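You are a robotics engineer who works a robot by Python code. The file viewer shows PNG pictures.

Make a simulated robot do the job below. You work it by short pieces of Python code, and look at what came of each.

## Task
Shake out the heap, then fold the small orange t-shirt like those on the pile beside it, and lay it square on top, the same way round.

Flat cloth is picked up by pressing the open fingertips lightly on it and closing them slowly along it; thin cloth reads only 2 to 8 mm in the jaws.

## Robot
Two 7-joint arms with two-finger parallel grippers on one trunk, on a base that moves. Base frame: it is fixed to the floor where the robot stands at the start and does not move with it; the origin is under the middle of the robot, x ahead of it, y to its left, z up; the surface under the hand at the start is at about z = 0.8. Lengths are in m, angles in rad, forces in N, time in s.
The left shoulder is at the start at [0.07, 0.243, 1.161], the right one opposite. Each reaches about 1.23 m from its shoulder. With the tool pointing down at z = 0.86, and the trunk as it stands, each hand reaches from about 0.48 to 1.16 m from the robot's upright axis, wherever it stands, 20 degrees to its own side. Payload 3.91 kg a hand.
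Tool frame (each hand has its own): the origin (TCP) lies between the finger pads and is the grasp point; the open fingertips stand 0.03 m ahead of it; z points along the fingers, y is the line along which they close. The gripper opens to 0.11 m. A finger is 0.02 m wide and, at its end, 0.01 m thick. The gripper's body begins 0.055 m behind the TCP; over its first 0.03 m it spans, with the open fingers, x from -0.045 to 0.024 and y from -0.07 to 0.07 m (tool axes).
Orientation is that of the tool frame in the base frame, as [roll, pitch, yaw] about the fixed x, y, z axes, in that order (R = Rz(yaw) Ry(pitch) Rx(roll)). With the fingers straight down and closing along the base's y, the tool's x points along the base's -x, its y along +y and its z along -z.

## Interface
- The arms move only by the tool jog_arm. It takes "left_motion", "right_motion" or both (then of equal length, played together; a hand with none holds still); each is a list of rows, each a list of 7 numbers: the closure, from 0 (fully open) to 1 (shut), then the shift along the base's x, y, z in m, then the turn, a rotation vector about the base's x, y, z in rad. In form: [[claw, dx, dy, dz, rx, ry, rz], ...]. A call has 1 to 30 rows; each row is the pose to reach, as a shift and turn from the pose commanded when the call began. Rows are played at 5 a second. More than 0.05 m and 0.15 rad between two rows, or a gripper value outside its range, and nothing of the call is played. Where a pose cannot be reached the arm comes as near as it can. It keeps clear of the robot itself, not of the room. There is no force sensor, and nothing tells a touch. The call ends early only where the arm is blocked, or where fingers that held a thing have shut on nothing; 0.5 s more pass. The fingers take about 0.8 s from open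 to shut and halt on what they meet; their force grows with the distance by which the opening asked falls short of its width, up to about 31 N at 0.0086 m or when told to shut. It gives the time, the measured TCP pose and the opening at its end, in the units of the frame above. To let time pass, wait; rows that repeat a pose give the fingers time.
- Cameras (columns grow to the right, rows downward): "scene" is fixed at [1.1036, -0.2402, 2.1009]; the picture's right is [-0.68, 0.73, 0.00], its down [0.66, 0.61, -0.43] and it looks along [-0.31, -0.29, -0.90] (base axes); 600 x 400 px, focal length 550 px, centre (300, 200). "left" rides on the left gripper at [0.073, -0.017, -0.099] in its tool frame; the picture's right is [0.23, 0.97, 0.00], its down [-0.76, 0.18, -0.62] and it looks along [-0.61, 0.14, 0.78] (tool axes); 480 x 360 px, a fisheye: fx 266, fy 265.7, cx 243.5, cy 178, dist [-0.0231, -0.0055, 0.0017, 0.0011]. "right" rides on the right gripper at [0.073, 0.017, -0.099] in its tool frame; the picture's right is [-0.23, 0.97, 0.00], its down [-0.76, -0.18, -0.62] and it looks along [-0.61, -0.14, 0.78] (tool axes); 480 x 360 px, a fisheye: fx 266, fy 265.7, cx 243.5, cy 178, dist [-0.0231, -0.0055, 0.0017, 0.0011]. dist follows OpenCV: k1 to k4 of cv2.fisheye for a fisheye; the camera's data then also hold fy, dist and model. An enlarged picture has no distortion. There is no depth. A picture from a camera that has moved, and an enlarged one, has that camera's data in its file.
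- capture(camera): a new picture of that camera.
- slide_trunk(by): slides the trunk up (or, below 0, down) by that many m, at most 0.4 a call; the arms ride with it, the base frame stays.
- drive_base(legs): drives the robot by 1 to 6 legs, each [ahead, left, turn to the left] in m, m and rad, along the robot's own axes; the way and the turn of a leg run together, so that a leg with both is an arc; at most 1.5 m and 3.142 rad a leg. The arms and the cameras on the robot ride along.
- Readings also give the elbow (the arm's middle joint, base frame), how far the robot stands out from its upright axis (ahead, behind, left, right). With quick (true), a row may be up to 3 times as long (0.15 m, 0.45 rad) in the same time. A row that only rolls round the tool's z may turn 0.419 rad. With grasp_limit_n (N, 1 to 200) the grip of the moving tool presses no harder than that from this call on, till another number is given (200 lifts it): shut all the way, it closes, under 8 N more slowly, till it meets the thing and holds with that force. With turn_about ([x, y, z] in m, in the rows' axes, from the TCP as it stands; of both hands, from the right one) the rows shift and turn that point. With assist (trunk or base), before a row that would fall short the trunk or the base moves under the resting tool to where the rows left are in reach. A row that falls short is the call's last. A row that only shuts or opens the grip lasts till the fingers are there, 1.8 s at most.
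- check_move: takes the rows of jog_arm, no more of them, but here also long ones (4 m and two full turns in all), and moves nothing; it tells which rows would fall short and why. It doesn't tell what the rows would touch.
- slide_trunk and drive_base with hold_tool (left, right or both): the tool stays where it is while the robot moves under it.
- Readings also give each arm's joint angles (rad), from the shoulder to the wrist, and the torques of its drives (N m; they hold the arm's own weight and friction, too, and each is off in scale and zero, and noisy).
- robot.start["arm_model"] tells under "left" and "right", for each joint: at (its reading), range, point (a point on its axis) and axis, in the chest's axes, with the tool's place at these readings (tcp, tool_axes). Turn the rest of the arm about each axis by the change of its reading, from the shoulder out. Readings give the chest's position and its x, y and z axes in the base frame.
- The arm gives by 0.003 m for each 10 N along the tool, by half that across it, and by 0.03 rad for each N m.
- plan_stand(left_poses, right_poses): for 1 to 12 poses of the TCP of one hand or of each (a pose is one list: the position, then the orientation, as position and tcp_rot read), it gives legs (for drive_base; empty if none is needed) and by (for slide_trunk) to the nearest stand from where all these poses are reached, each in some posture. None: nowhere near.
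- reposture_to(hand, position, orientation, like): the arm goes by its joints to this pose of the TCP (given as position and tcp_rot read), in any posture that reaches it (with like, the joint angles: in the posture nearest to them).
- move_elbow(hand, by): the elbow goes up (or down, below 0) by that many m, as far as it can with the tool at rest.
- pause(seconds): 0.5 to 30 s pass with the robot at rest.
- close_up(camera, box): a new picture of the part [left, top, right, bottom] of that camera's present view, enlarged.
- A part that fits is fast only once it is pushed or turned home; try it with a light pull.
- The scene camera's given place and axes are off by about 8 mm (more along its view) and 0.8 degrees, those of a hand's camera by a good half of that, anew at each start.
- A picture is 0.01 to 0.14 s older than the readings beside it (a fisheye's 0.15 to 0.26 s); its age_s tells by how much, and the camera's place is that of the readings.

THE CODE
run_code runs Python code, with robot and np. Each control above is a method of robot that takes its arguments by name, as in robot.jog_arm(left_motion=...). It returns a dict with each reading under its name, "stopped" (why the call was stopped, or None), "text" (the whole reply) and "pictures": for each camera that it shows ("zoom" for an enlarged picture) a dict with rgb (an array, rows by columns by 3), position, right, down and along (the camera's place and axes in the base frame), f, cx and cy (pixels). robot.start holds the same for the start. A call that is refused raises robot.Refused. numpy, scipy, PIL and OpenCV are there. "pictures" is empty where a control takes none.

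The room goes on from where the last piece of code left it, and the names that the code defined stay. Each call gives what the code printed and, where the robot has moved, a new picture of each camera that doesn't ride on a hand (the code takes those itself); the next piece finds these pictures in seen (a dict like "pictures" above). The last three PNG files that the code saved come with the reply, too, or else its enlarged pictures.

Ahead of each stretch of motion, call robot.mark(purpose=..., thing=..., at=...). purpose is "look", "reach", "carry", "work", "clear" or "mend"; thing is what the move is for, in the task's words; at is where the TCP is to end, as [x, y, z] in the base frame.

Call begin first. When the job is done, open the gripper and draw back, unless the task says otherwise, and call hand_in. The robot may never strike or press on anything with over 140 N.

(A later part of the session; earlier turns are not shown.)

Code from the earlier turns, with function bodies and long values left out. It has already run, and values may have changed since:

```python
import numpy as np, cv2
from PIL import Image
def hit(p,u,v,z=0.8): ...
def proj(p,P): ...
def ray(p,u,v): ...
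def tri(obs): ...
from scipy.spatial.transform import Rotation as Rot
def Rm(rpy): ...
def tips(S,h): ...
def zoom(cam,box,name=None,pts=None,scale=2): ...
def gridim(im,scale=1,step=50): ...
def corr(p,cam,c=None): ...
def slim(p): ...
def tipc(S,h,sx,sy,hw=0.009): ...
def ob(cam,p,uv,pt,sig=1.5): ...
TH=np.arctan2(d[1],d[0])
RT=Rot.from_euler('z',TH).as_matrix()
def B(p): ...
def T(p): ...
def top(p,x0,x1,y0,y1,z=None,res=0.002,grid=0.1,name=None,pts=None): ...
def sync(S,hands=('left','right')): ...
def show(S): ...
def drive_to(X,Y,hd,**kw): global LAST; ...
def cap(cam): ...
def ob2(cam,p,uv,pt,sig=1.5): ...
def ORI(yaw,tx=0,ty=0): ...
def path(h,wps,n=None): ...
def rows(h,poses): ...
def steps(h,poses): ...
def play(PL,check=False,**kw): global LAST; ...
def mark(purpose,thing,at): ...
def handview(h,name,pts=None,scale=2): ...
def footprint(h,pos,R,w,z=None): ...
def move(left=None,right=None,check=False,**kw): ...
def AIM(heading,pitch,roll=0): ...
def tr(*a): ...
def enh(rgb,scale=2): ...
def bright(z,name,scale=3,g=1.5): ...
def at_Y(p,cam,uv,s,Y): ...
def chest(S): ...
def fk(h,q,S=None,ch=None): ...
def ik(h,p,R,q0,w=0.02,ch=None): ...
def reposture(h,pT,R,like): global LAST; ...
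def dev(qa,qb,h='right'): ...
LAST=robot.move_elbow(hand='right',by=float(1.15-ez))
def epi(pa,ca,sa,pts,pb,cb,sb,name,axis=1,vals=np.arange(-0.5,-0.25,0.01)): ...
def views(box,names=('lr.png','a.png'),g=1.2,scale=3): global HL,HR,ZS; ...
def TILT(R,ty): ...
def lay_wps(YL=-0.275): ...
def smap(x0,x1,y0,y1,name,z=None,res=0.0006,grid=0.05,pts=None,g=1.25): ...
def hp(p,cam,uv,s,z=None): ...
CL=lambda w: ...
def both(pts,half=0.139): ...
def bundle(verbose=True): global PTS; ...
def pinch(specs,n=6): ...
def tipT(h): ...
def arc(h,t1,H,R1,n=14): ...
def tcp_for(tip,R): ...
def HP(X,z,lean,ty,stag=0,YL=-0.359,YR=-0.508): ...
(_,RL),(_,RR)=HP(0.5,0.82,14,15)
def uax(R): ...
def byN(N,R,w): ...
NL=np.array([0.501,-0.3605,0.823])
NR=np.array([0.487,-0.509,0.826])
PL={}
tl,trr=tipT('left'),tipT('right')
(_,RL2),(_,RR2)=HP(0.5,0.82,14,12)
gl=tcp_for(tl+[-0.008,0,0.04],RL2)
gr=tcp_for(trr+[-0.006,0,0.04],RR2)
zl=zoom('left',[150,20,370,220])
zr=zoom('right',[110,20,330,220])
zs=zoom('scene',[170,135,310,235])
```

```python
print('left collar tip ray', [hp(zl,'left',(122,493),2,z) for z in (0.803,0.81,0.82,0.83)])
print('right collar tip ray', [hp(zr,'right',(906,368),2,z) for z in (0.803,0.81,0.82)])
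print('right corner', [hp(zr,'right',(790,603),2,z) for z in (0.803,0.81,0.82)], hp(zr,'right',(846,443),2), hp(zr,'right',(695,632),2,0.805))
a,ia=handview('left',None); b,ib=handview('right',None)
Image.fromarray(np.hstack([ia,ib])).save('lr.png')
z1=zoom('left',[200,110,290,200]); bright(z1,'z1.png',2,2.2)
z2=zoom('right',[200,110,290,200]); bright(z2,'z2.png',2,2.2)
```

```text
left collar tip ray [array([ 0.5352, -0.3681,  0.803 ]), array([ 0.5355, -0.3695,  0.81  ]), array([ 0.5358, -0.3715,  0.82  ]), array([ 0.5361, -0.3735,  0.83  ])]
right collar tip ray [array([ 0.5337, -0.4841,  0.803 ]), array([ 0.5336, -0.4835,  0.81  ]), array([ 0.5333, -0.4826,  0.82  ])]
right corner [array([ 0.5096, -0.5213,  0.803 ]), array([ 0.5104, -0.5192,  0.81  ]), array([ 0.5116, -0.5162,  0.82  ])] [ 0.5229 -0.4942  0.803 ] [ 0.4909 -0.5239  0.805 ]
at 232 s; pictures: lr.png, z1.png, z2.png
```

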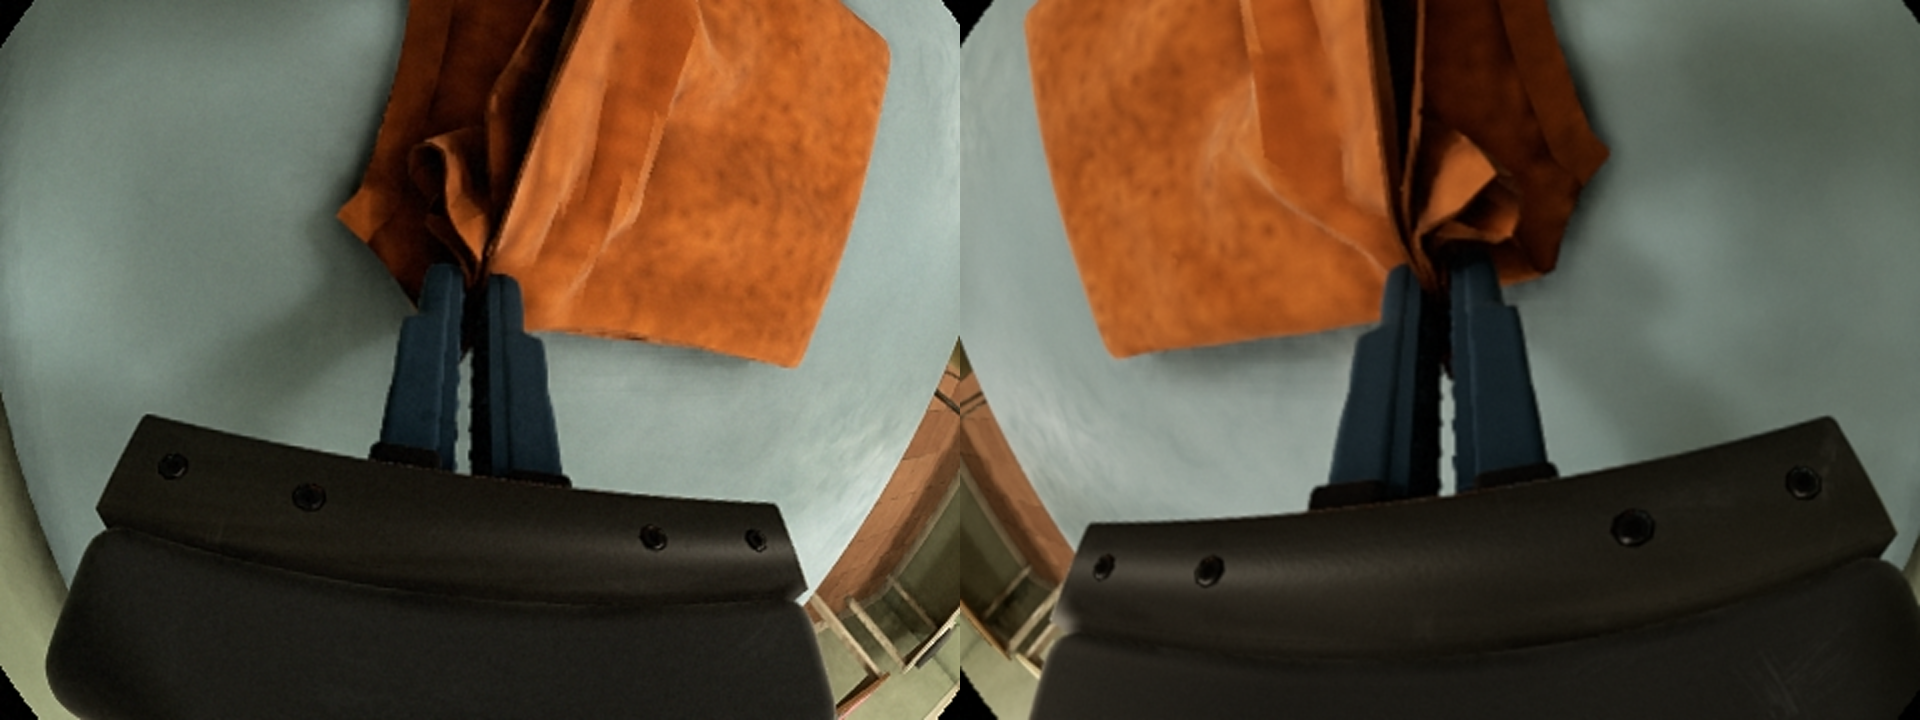

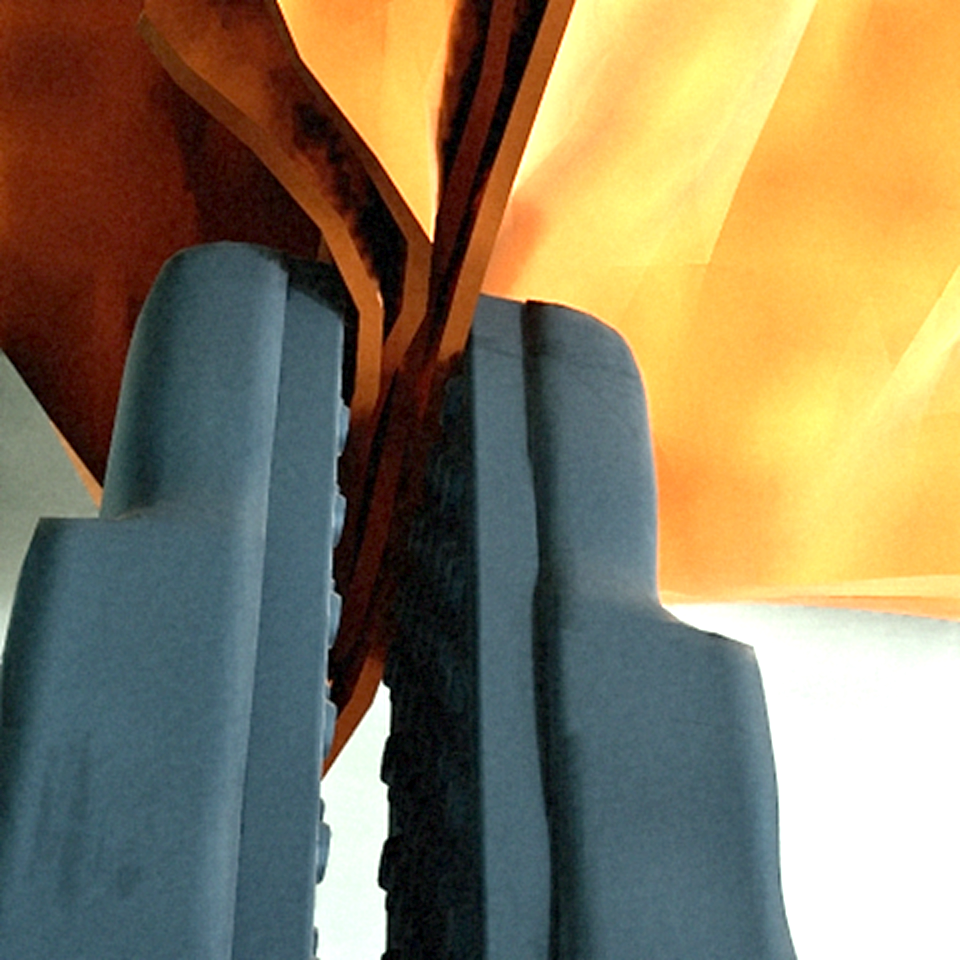

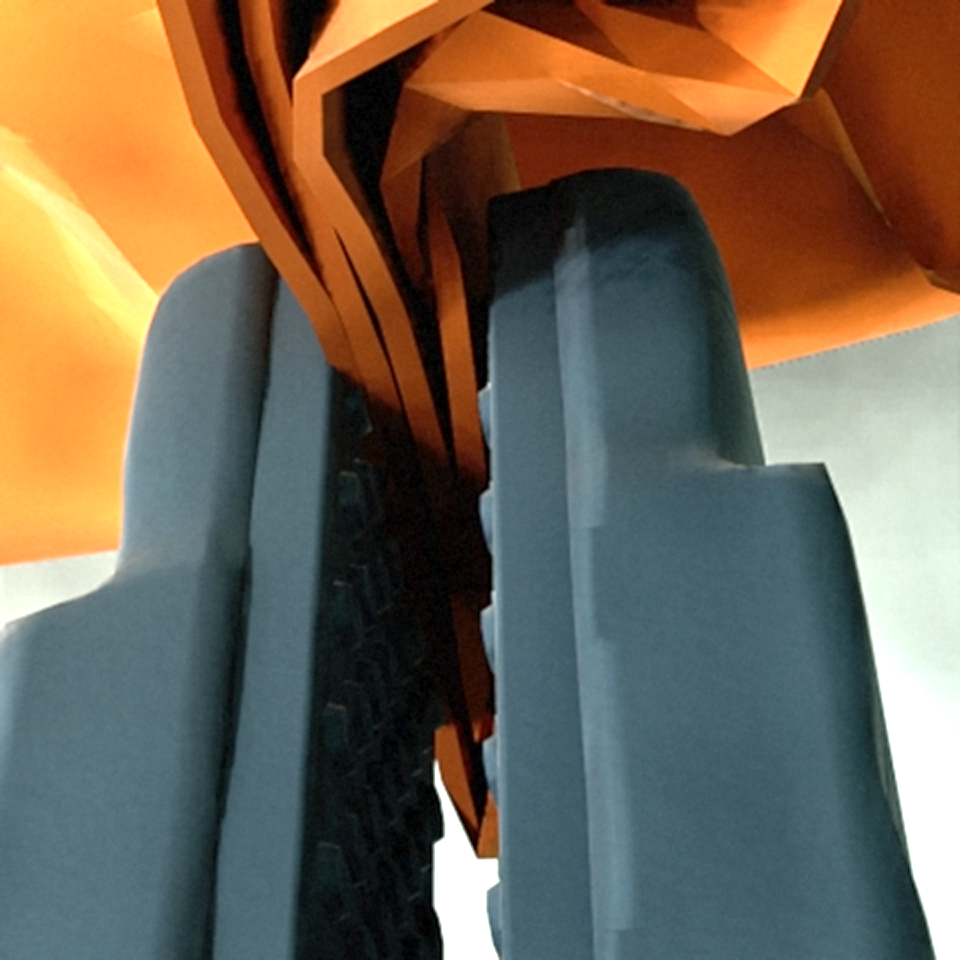

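```python
def RH(h,lean,ty,stag=0):
    return TILT(ORI(90+stag,-lean),ty) if h=='left' else TILT(ORI(-90+stag,lean),ty)
NR=np.array([0.479,-0.507,0.818])
RLo=RH('left',26,12); gl=tcp_for([0.503,-0.3605,0.822],RLo)
for ty in (12,18,24,30):
    R=RH('right',2,ty)
    r=move(left=[(6,gl,RLo,None)],right=[(6,byN([NR[0],NR[1],0.808],R,0.012),R,None)],check=True)
print(robot.start['arm_model']['right'])
```

```text
left rows 6 max step 0.006 m 0.049 rad
right rows 6 max step 0.009 m 0.049 rad
every row is in reach
left rows 6 max step 0.006 m 0.049 rad
right rows 6 max step 0.010 m 0.055 rad
every row is in reach
left rows 6 max step 0.006 m 0.049 rad
right rows 6 max step 0.010 m 0.069 rad
every row is in reach
left rows 6 max step 0.006 m 0.049 rad
right rows 6 max step 0.010 m 0.088 rad
every row is in reach
{'at': [0.30037, 1.78093, -0.05201, 2.18184, -1.26624, 1.6551, -2.55446], 'range': [[-1.15192, 2.96706], [-0.40143, 2.56563], [-2.56563, 2.56563], [0.03491, 2.51327], [-2.86234, 2.86234], [-2.00713, 2.00713], [-3.00197, 3.00197]], 'point': [[0.0606, -0.151, 0.0019], [0.0606, -0.2377, 0.0022], [0.0503, -0.3962, 0.0351], [0.0622, -0.7665, 0.1214], [0.2132, -0.7081, 0.1477], [0.4944, -0.5206, 0.1791], [0.4952, -0.521, 0.1241]], 'axis': [[0.0, -1.0, 0.0042], [-0.9528, -0.0012, -0.3037], [-0.0634, -0.9772, 0.2028], [-0.247, 0.2122, 0.9455], [0.8284, 0.5525, 0.0924], [-0.5537, 0.8326, -0.0144], [0.0149, -0.0074, -0.9999]], 'slides': [False, False, False, False, False, False, False], 'tcp': [0.4972, -0.522, -0.0109], 'tool_axes': [[-0.9999, 0.0001, -0.0149], [0.0002, 1.0, -0.0074], [0.0149, -0.0074, -0.9999]]}
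at 232 s; pictures: scene
```

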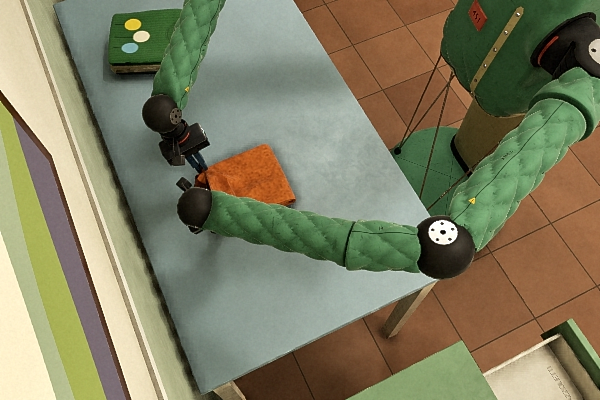

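```python
R=RH('right',2,13)
NR=np.array([0.479,-0.507,0.820])
a=path('right',[(6,byN(NR,R,0.006),R,None)])
for w in (0.016,0.026,0.036,0.046,0.055): a.append((B(byN(NR,R,w)),R,CL(w)))
a.append((B(byN([NR[0],NR[1],0.816],R,0.055)),R,CL(0.055)))
b=path('left',[(5,gl,RLo,None)])
mark('mend','orange t-shirt: the right shoulder, missed by the pinch',byN([NR[0],NR[1],0.807],R,0.01))
play({'left':b,'right':a})
zl=zoom('left',[150,20,370,220]); zr=zoom('right',[130,40,330,220])
bright(zl,'zl.png',2,1.6); bright(zr,'zr.png',2,1.6)
zs=zoom('scene',[170,135,310,235]); bright(zs,'zs.png',1.6,1.4)
```

```text
left rows 12 max step 0.007 m 0.059 rad
right rows 12 max step 0.006 m 0.049 rad
left T [ 0.507  -0.3449  0.8495] w 0.0054 err [-0.0006  0.0028  0.0011] elbowT [0.14 0.04 1.12] q [ 1.5   0.49 -1.72  1.24 -1.09  1.23 -0.91]
right T [ 0.5121 -0.5075  0.8393] w 0.055 err [-0.0002  0.0007  0.0003] elbowT [ 0.18 -0.82  1.18] q [ 1.63  0.36 -1.95  1.17 -1.19  1.4  -0.83]
stopped None clock 235.1 chest z 1.1638
at 235 s; pictures: scene, zl.png, zr.png, zs.png
```

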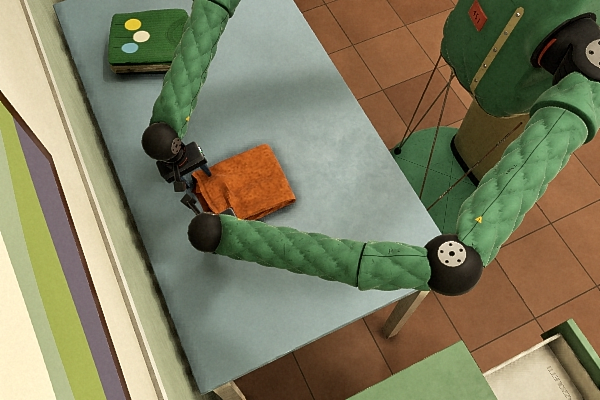

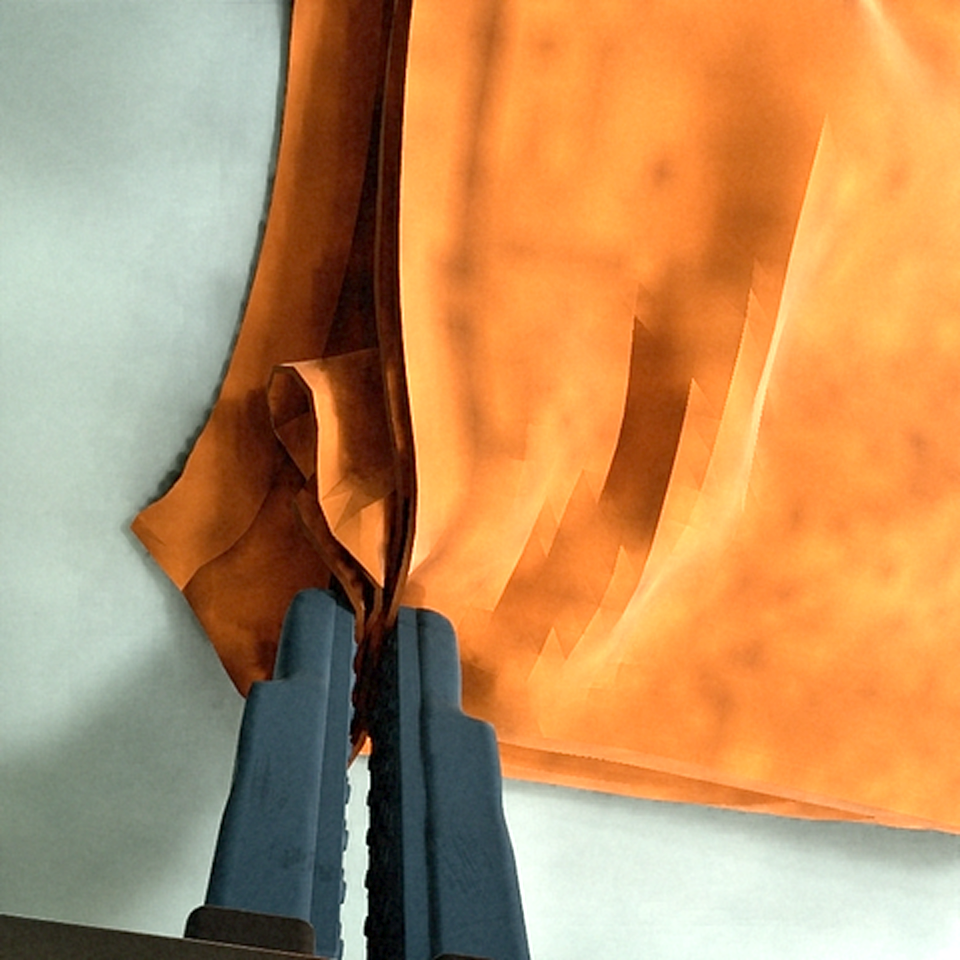

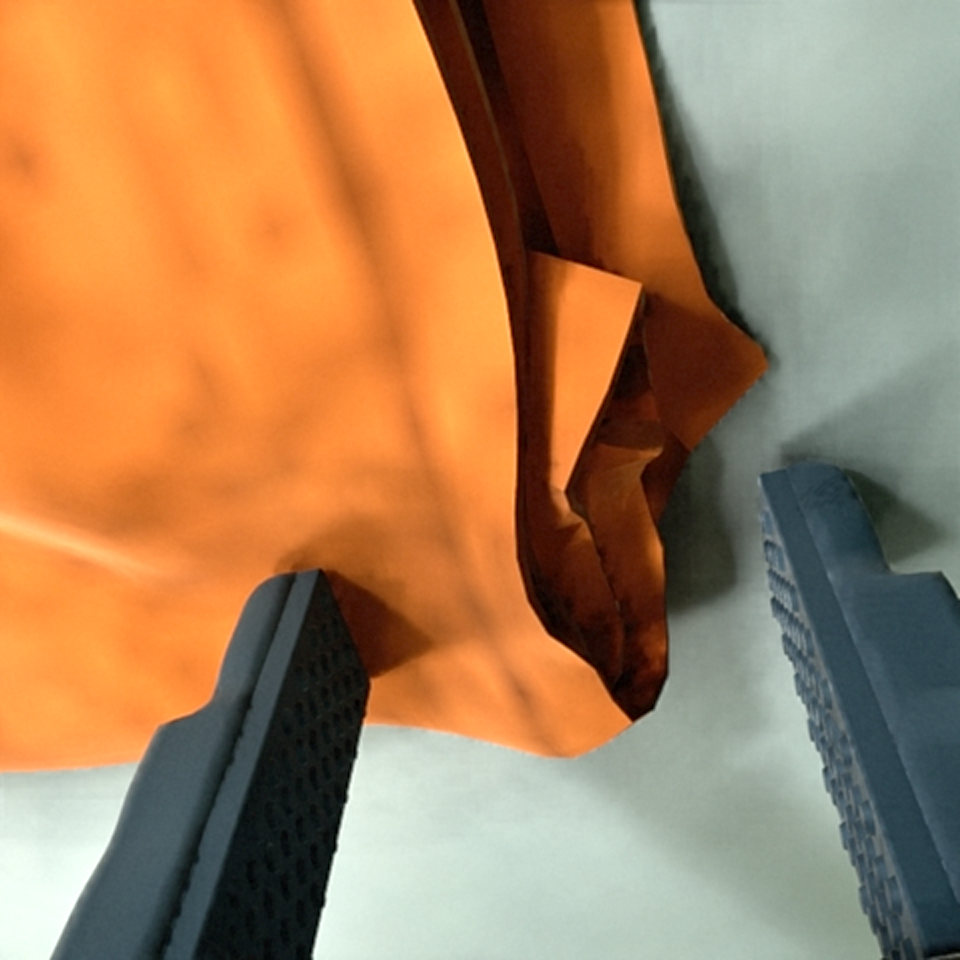

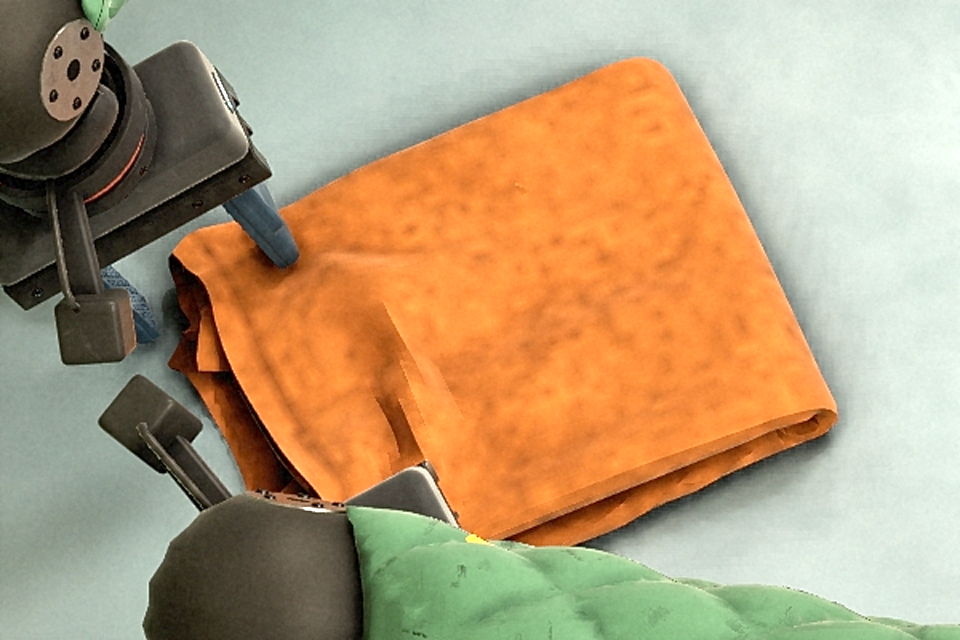

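```python
def scoop(h,N,lean,sched,zF=0.7985):
    a=[]
    for w,ty in sched:
        R=RH(h,lean,ty); s=np.sin(np.radians(ty)); we=max(w,0.013)
        a.append((B(byN([N[0],N[1],zF+0.005*s+we*s],R,we)),R,CL(w)))
    return a
S=[(0.055,13),(0.055,13),(0.049,13),(0.043,14),(0.037,15),(0.031,17),(0.025,20),(0.019,23),(0.013,25),(0.006,25),(0,25),(0,25),(0,25)]
play({'right':scoop('right',NR,2,S)})
zr=zoom('right',[130,40,330,220]); bright(zr,'zr.png',2,1.6)
z2=zoom('right',[200,110,290,200]); bright(z2,'z2.png',2,2.2)
zs=zoom('scene',[170,135,310,235]); bright(zs,'zs.png',1.6,1.4)
```

```text
right rows 13 max step 0.004 m 0.052 rad
left T [ 0.5074 -0.3456  0.8499] w 0.0054 err [-0.0005  0.0021  0.0015] elbowT [0.14 0.04 1.12] q [ 1.5   0.49 -1.72  1.23 -1.09  1.23 -0.92]
right T [ 0.4981 -0.5072  0.8341] w 0.0074 err [0.0008 0.0006 0.0036] elbowT [ 0.18 -0.8   1.16] q [ 1.58  0.32 -1.92  1.06 -1.08  1.57 -0.89]
stopped None clock 242.6 chest z 1.1638
at 243 s; pictures: scene, zr.png, z2.png, zs.png
```

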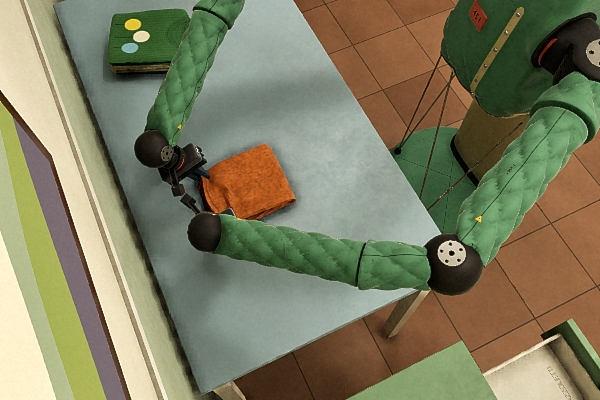

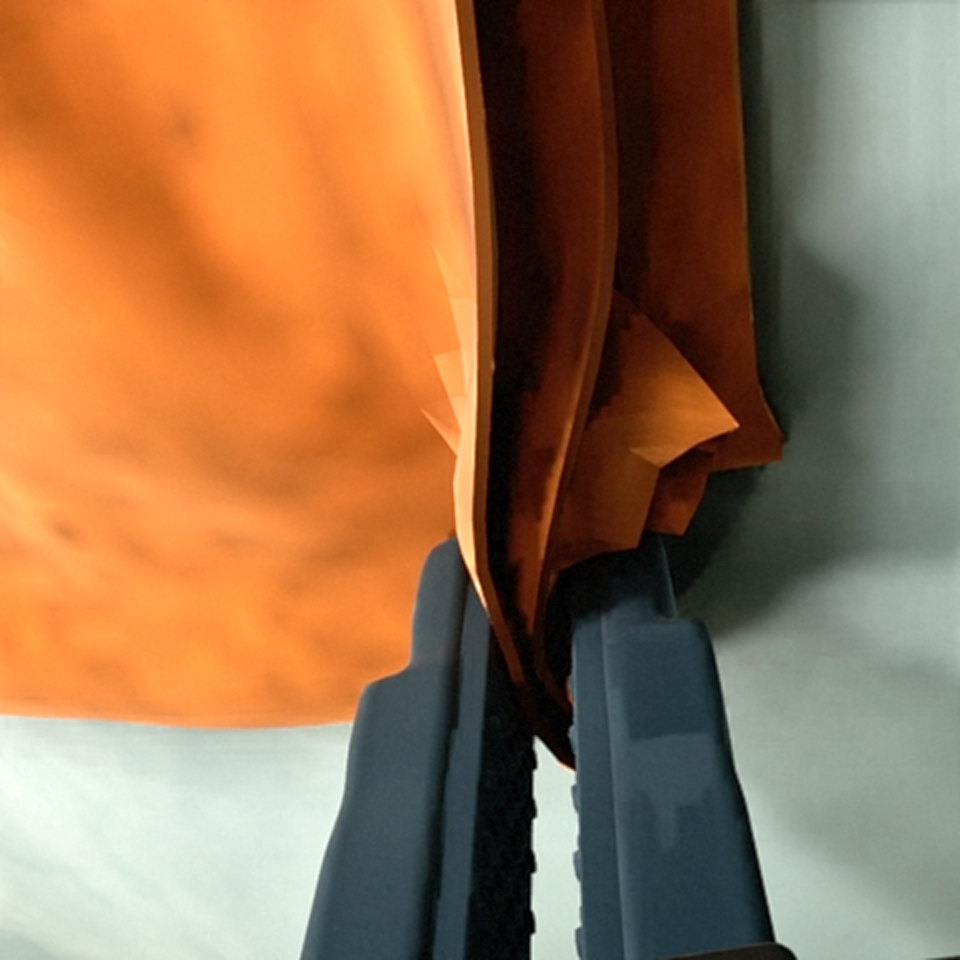

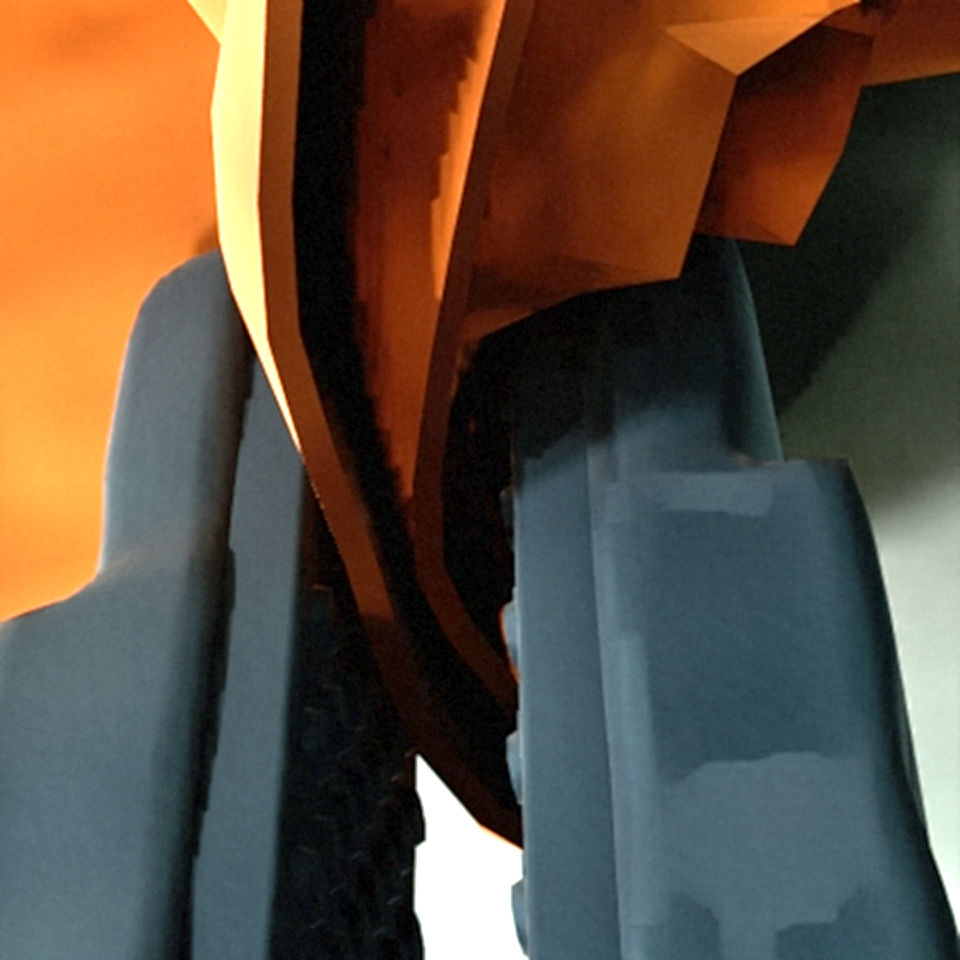

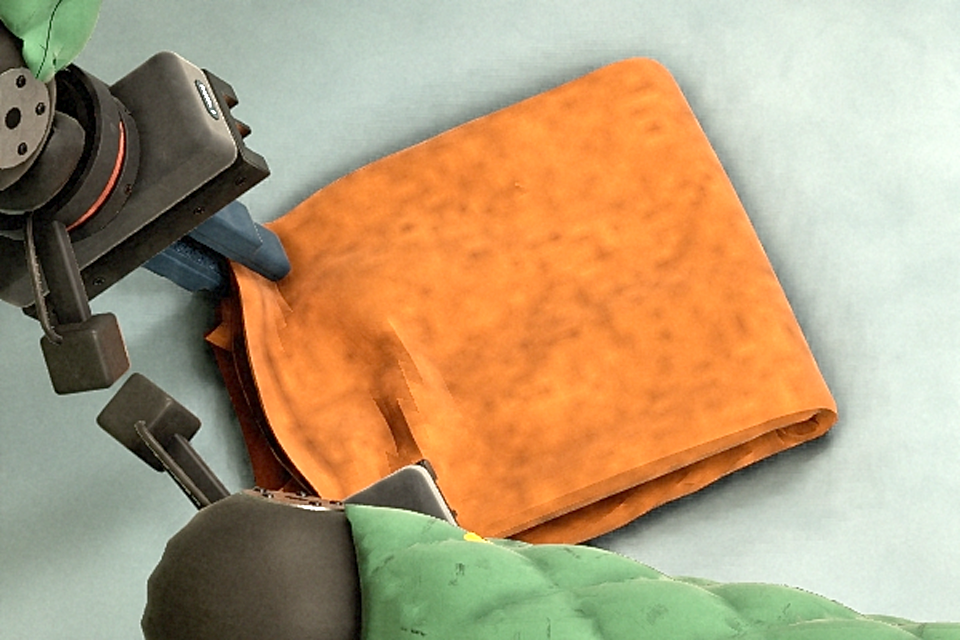

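```python
RL3=RH('left',14,8); RR3=RH('right',14,8)
gl=tcp_for([0.468,-0.3615,0.905],RL3); gr=tcp_for([0.458,-0.5075,0.905],RR3)
Rm=RH('right',8,18); Rml=RH('left',23,11)
mark('carry','folded orange t-shirt',gr)
move(left=[(4,tcp_for([0.497,-0.361,0.845],Rml),Rml,None),(9,gl,RL3,None)],right=[(4,tcp_for([0.483,-0.507,0.84],Rm),Rm,None),(9,gr,RR3,None)])
a,ia=handview('left',None); b,ib=handview('right',None)
im=np.hstack([ia,ib]); Image.fromarray((255*np.clip(im/255*1.5,0,1)**0.8).astype(np.uint8)).save('lr.png')
zs=zoom('scene',[170,125,310,225]); bright(zs,'zs.png',1.6,1.4)
```

```text
left rows 9 max step 0.018 m 0.044 rad
right rows 9 max step 0.019 m 0.054 rad
left T [ 0.4703 -0.3525  0.9358] w 0.0054 err [-0.001   0.0023  0.002 ] elbowT [0.14 0.05 1.2 ] q [ 1.68  0.5  -1.8   1.41 -1.18  1.31 -0.74]
right T [ 0.462  -0.5148  0.9332] w 0.0061 err [-0.     -0.     -0.0006] elbowT [ 0.14 -0.92  1.22] q [ 1.72  0.55 -1.88  1.45 -1.14  1.26 -0.74]
stopped None clock 245.5 chest z 1.1602
at 246 s; pictures: scene, lr.png, zs.png
```

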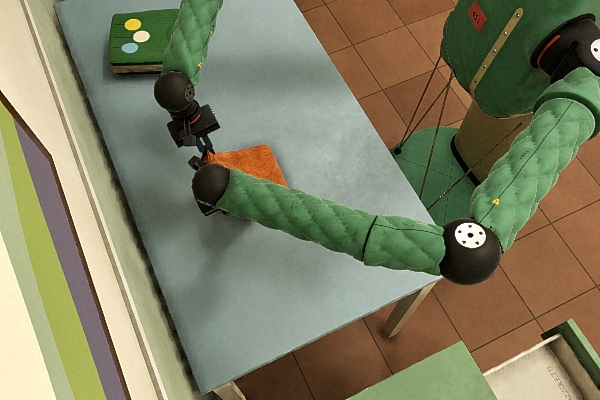

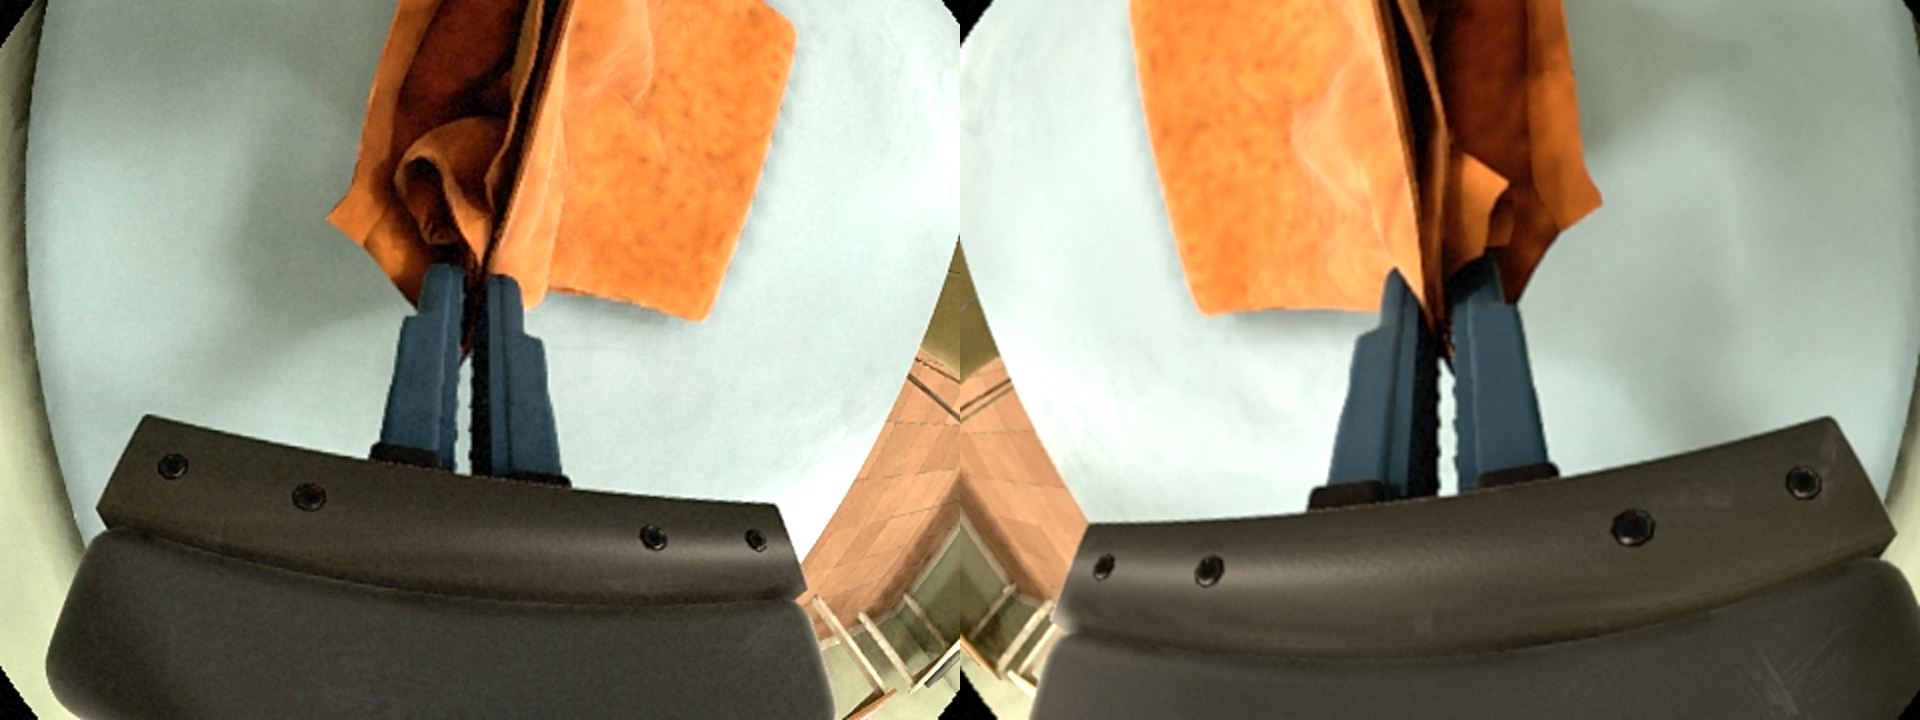

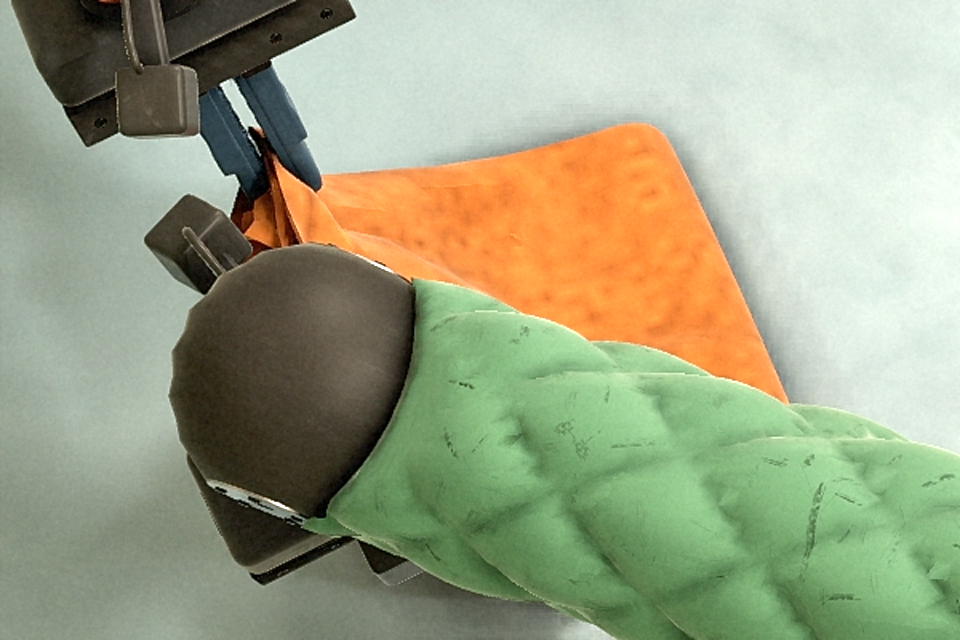

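```python
print(LAST['text'][-1500:])
A=np.array([0.940,-0.341,0]); A/=np.linalg.norm(A); Lv=np.array([-A[1],A[0],0]); PHI=np.arctan2(A[1],A[0])
C0=np.array([0.347,-0.9465,0])
RZ=lambda a: RT@Rot.from_euler('z',a).as_matrix()@RT.T
def lay(h,s,z,ty,lean=14,half=0.073,off=0.0,phi=None):
    R=RZ(PHI if phi is None else phi)@RH(h,lean,ty); t=C0+A*s+Lv*(off+(half if h=='left' else -half))+[0,0,z]
    return tcp_for(t,R),R
x,y,hd=LAST['robot x, y, heading']; rob=T([x,y,0]); rob[2]=0; hd0=hd-TH; print(rob,np.degrees(hd0),np.degrees(PHI))
def emu(p,R,st):
    d=hd0-st[2]; Q=Rot.from_euler('z',d).as_matrix()
    return rob+Q@(np.array(p)-np.array([st[0],st[1],0])), RZ(d)@R
for X in (-0.41,):
    d=(C0[0]-X)/A[0]; st=(X,C0[1]-A[1]*d,PHI); print('stand',st,d)
    W={h:[(n,*emu(*lay(h,s,z,ty),st),None) for n,s,z,ty in [(8,0.10,1.115,-25),(13,0.245,1.10,-25),(16,0.24,1.05,-28),(20,0.17,0.97,-42),(24,0.08,0.905,-58),(28,0.03,0.872,-70),(30,-0.03,0.875,-70)]] for h in('left','right')}
    r=move(**W,check=True)
```

```text
clock: 245.5
left_position: [0.8135, -0.7587, 0.9358]
left_tcp_rot: [2.992, -0.243, -1.899]
left_width: 0.0054
left_joint angles: [1.679, 0.504, -1.803, 1.408, -1.182, 1.312, -0.735]
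left_joint torques: [57.63, -1.93, 25.18, 0.73, 0.33, 0.12, 0.62]
left_elbow: [0.647, -0.266, 1.205]
right_position: [0.7477, -0.9073, 0.9332]
right_tcp_rot: [-2.993, -0.243, 1.166]
right_width: 0.0061
right_joint angles: [1.724, 0.545, -1.876, 1.454, -1.141, 1.264, -0.738]
right_joint torques: [53.47, -1.51, 21.12, -3.17, -0.03, 0.37, 0.28]
right_elbow: [0.299, -1.165, 1.224]
left joints allow a turn about the tool's z of: [2.269, -4.014]
right joints allow a turn about the tool's z of: [4.014, -2.269]
trunk travel left (down, up): [-0.606, 0.334]
robot x, y, heading: [-0.0415, -0.5127, -0.353]
stands out: [0.98, 0.27, 0.56, 0.59]
chest position: [-0.0287, -0.5183, 1.1602]
chest axes: [[0.9373, -0.3484, -0.0121], [0.3485, 0.9373, 0.0002], [0.0112, -0.0044, 0.9999]]
[-0.41611795 -0.42882182  0.        ] 0.7475475349547013 -19.939047916809514
stand (-0.41, np.float64(-0.671886170212766), np.float64(-0.34800203586124245)) 0.805271231021208
left rows 30 max step 0.043 m 0.100 rad
right rows 30 max step 0.042 m 0.100 rad
left hand would fall short: row 26, 27, 28, 29, 30 (row 26: joint 5 at its end (1 is at the shoulder); short by 0.018 m and 0.07 rad; another posture of the arm reaches the last pose; with assist the robot looks for a place from which the rows are in reach)
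right hand would fall short: row 26, 27, 28, 29, 30 (row 26: joint 5 at its end (1 is at the shoulder); short by 0.017 m and 0.07 rad; another posture of the arm reaches the last pose; with assist the robot looks for a place from which the rows are in reach)
at 246 s; pictures: scene
```

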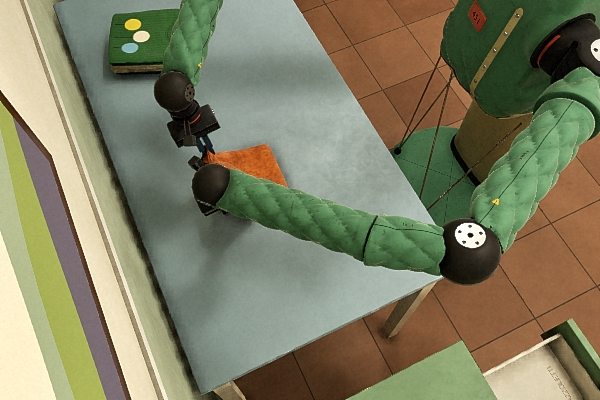

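```python
import io,contextlib
def tryst(X,dz,pf,lean=14):
    d=(C0[0]-X)/A[0]; st=(X,C0[1]-A[1]*d,PHI)
    W={}
    for h in('left','right'):
        W[h]=[]
        for n,s,z,ty in [(8,0.10,1.115,-25),(13,0.245,1.10,-25),(16,0.24,1.05,-28),(20,0.17,0.97,-40),(24,0.08,0.905,-pf+10),(28,0.03,0.872,-pf),(30,-0.03,0.875,-pf)]:
            p,R=emu(*lay(h,s,z+dz,ty,lean),st); W[h].append((n,p,R,None))
    with contextlib.redirect_stdout(io.StringIO()): r=move(**W,check=True)
    print(X,dz,pf,lean,r['text'][:170].replace('\n',' | '))
for X,dz,pf in [(-0.41,0,60),(-0.41,0,55),(-0.46,0,65),(-0.41,0.1,65),(-0.41,0.1,70),(-0.46,0.1,70),(-0.46,0.15,70),(-0.5,0.1,70)]: tryst(X,dz,pf)
```

```text
-0.41 0 60 14 left hand would fall short: row 28, 29, 30 (row 28: joint 5 at its end (1 is at the shoulder); short by 0.007 m and 0.017 rad; another posture of the arm reaches the last
-0.41 0 55 14 every row is in reach
-0.46 0 65 14 left hand would fall short: row 27, 28, 29, 30 (row 27: joint 5 at its end (1 is at the shoulder); short by 0.013 m and 0.035 rad; another posture of the arm reaches the 
-0.41 0.1 65 14 left hand would fall short: row 30 (row 30: joint 5 at its end (1 is at the shoulder); short by 0.006 m and 0.0 rad; another posture of the arm reaches the last pose; wit
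-0.41 0.1 70 14 left hand would fall short: row 27, 28, 29, 30 (row 27: joint 5 at its end (1 is at the shoulder); short by 0.015 m and 0.052 rad; another posture of the arm reaches the 
-0.46 0.1 70 14 left hand would fall short: row 27, 28, 29, 30 (row 27: joint 5 at its end (1 is at the shoulder); short by 0.011 m and 0.035 rad; another posture of the arm reaches the 
-0.46 0.15 70 14 left hand would fall short: row 29, 30 (row 29: joint 5 at its end (1 is at the shoulder); short by 0.008 m and 0.0 rad; another posture of the arm reaches the last pose;
-0.5 0.1 70 14 left hand would fall short: row 27, 28, 29, 30 (row 27: joint 5 at its end (1 is at the shoulder); short by 0.008 m and 0.017 rad; another posture of the arm reaches the
at 246 s; pictures: scene
```

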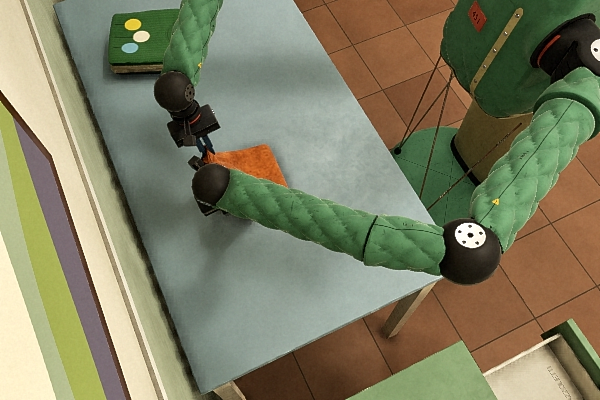

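```python
tryst(-0.45,0,57)
W={}
for h,Y in(('left',-0.3615),('right',-0.5075)):
    W[h]=[(n,tcp_for([X,Y,z],RH(h,14,ty)),RH(h,14,ty),None) for n,X,z,ty in[(4,0.455,0.98,-3),(8,0.47,1.07,-17),(11,0.50,1.125,-25)]]
r=move(**W,check=True)
if 'every row' in r['text']:
    mark('carry','folded orange t-shirt',W['right'][-1][1])
    move(**W)
    a,ia=handview('left',None); b,ib=handview('right',None)
    im=np.hstack([ia,ib]); Image.fromarray((255*np.clip(im/255*1.5,0,1)**0.8).astype(np.uint8)).save('lr.png')
    zs=zoom('scene',[120,80,300,200]); bright(zs,'zs.png',1.8,1.4)
```

```text
-0.45 0 57 14 every row is in reach
left rows 11 max step 0.024 m 0.064 rad
right rows 11 max step 0.024 m 0.064 rad
every row is in reach
left rows 11 max step 0.024 m 0.064 rad
right rows 11 max step 0.024 m 0.064 rad
left T [ 0.4861 -0.3527  1.1536] w 0.0051 err [-0.0009  0.0021  0.0022] elbowT [0.09 0.09 1.32] q [ 1.94  0.59 -1.78  1.62 -1.51  1.12 -0.58]
right T [ 0.488  -0.5151  1.1518] w 0.0061 err [ 0.0001 -0.0005  0.0004] elbowT [ 0.08 -0.95  1.34] q [ 1.99  0.62 -1.84  1.64 -1.48  1.08 -0.59]
stopped None clock 248.1 chest z 1.1596
at 250 s; pictures: scene, lr.png, zs.png
```

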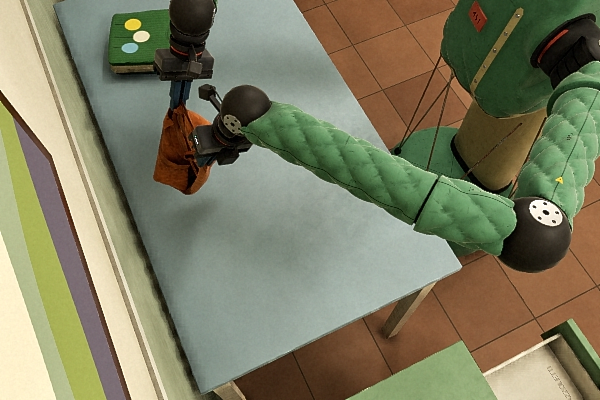

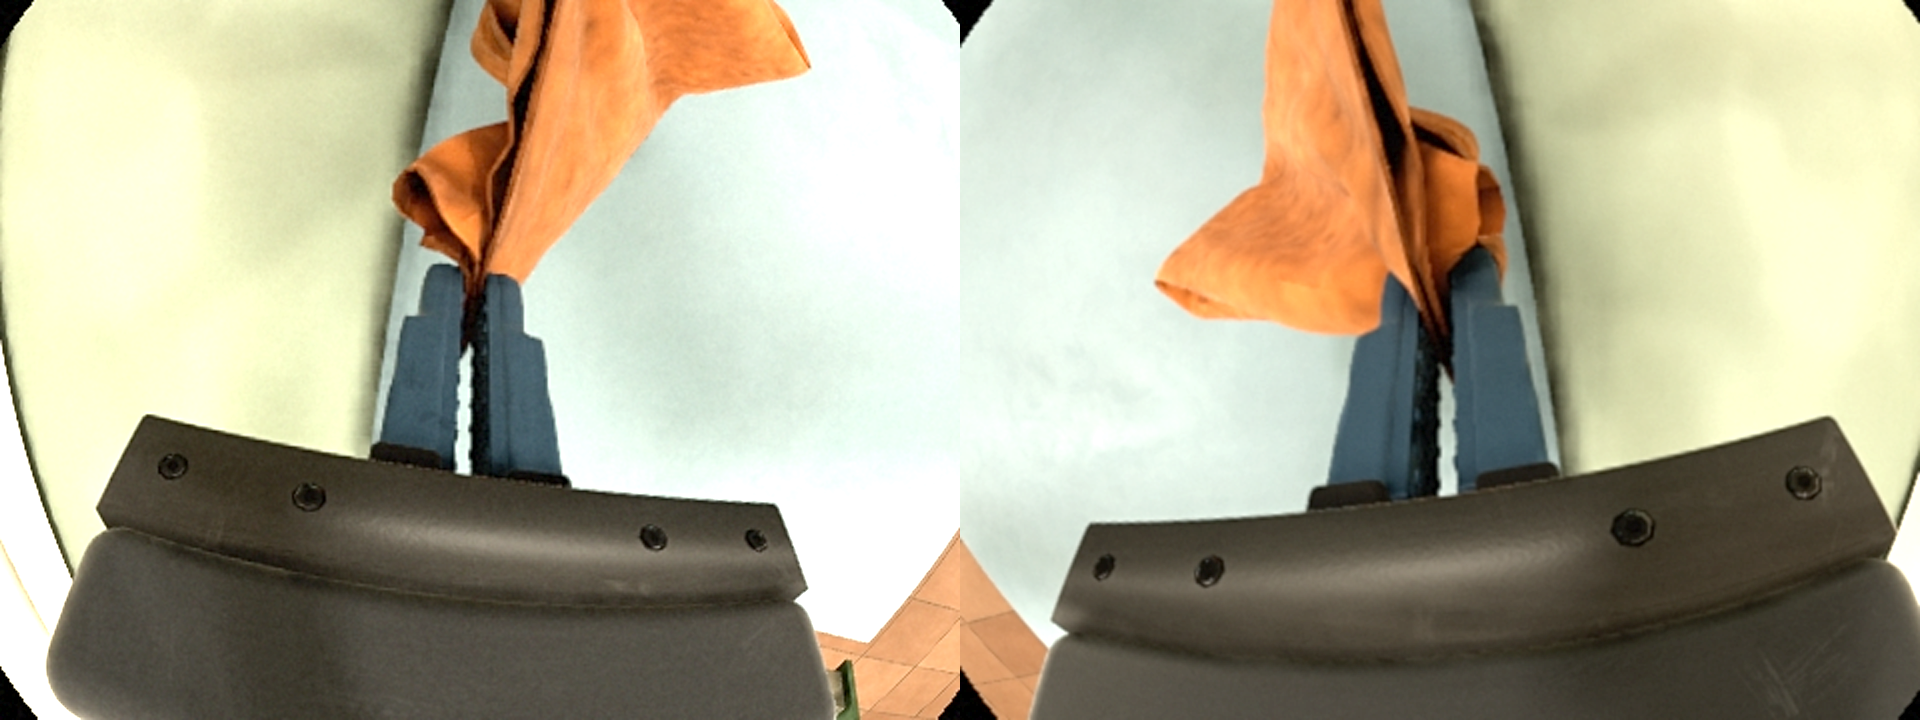

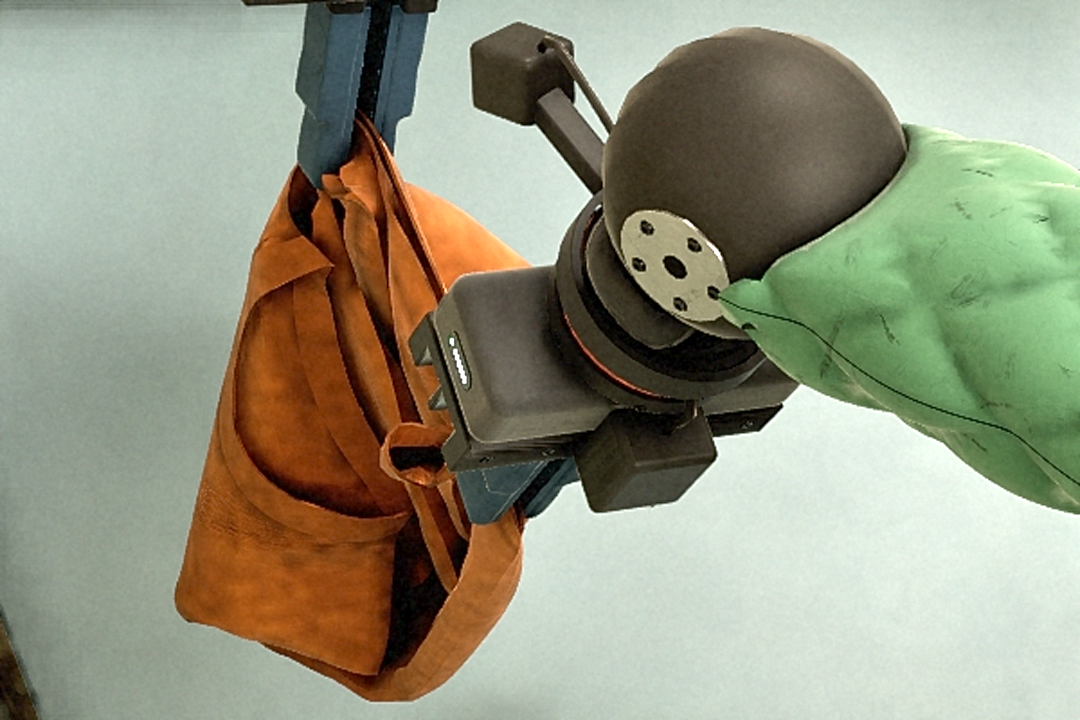

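```python
zs=zoom('scene',[135,95,240,205]); bright(zs,'zs.png',2.5,1.5); print(zs['rgb'].shape)
a,ia=handview('left',None); b,ib=handview('right',None)
im=np.hstack([ia,ib]); Image.fromarray((255*np.clip(im/255*1.2,0,1)**0.8).astype(np.uint8)).save('lr.png')
print(robot.pause.__doc__)
```

```text
(400, 600, 3)
None
at 252 s; pictures: zs.png, lr.png
```

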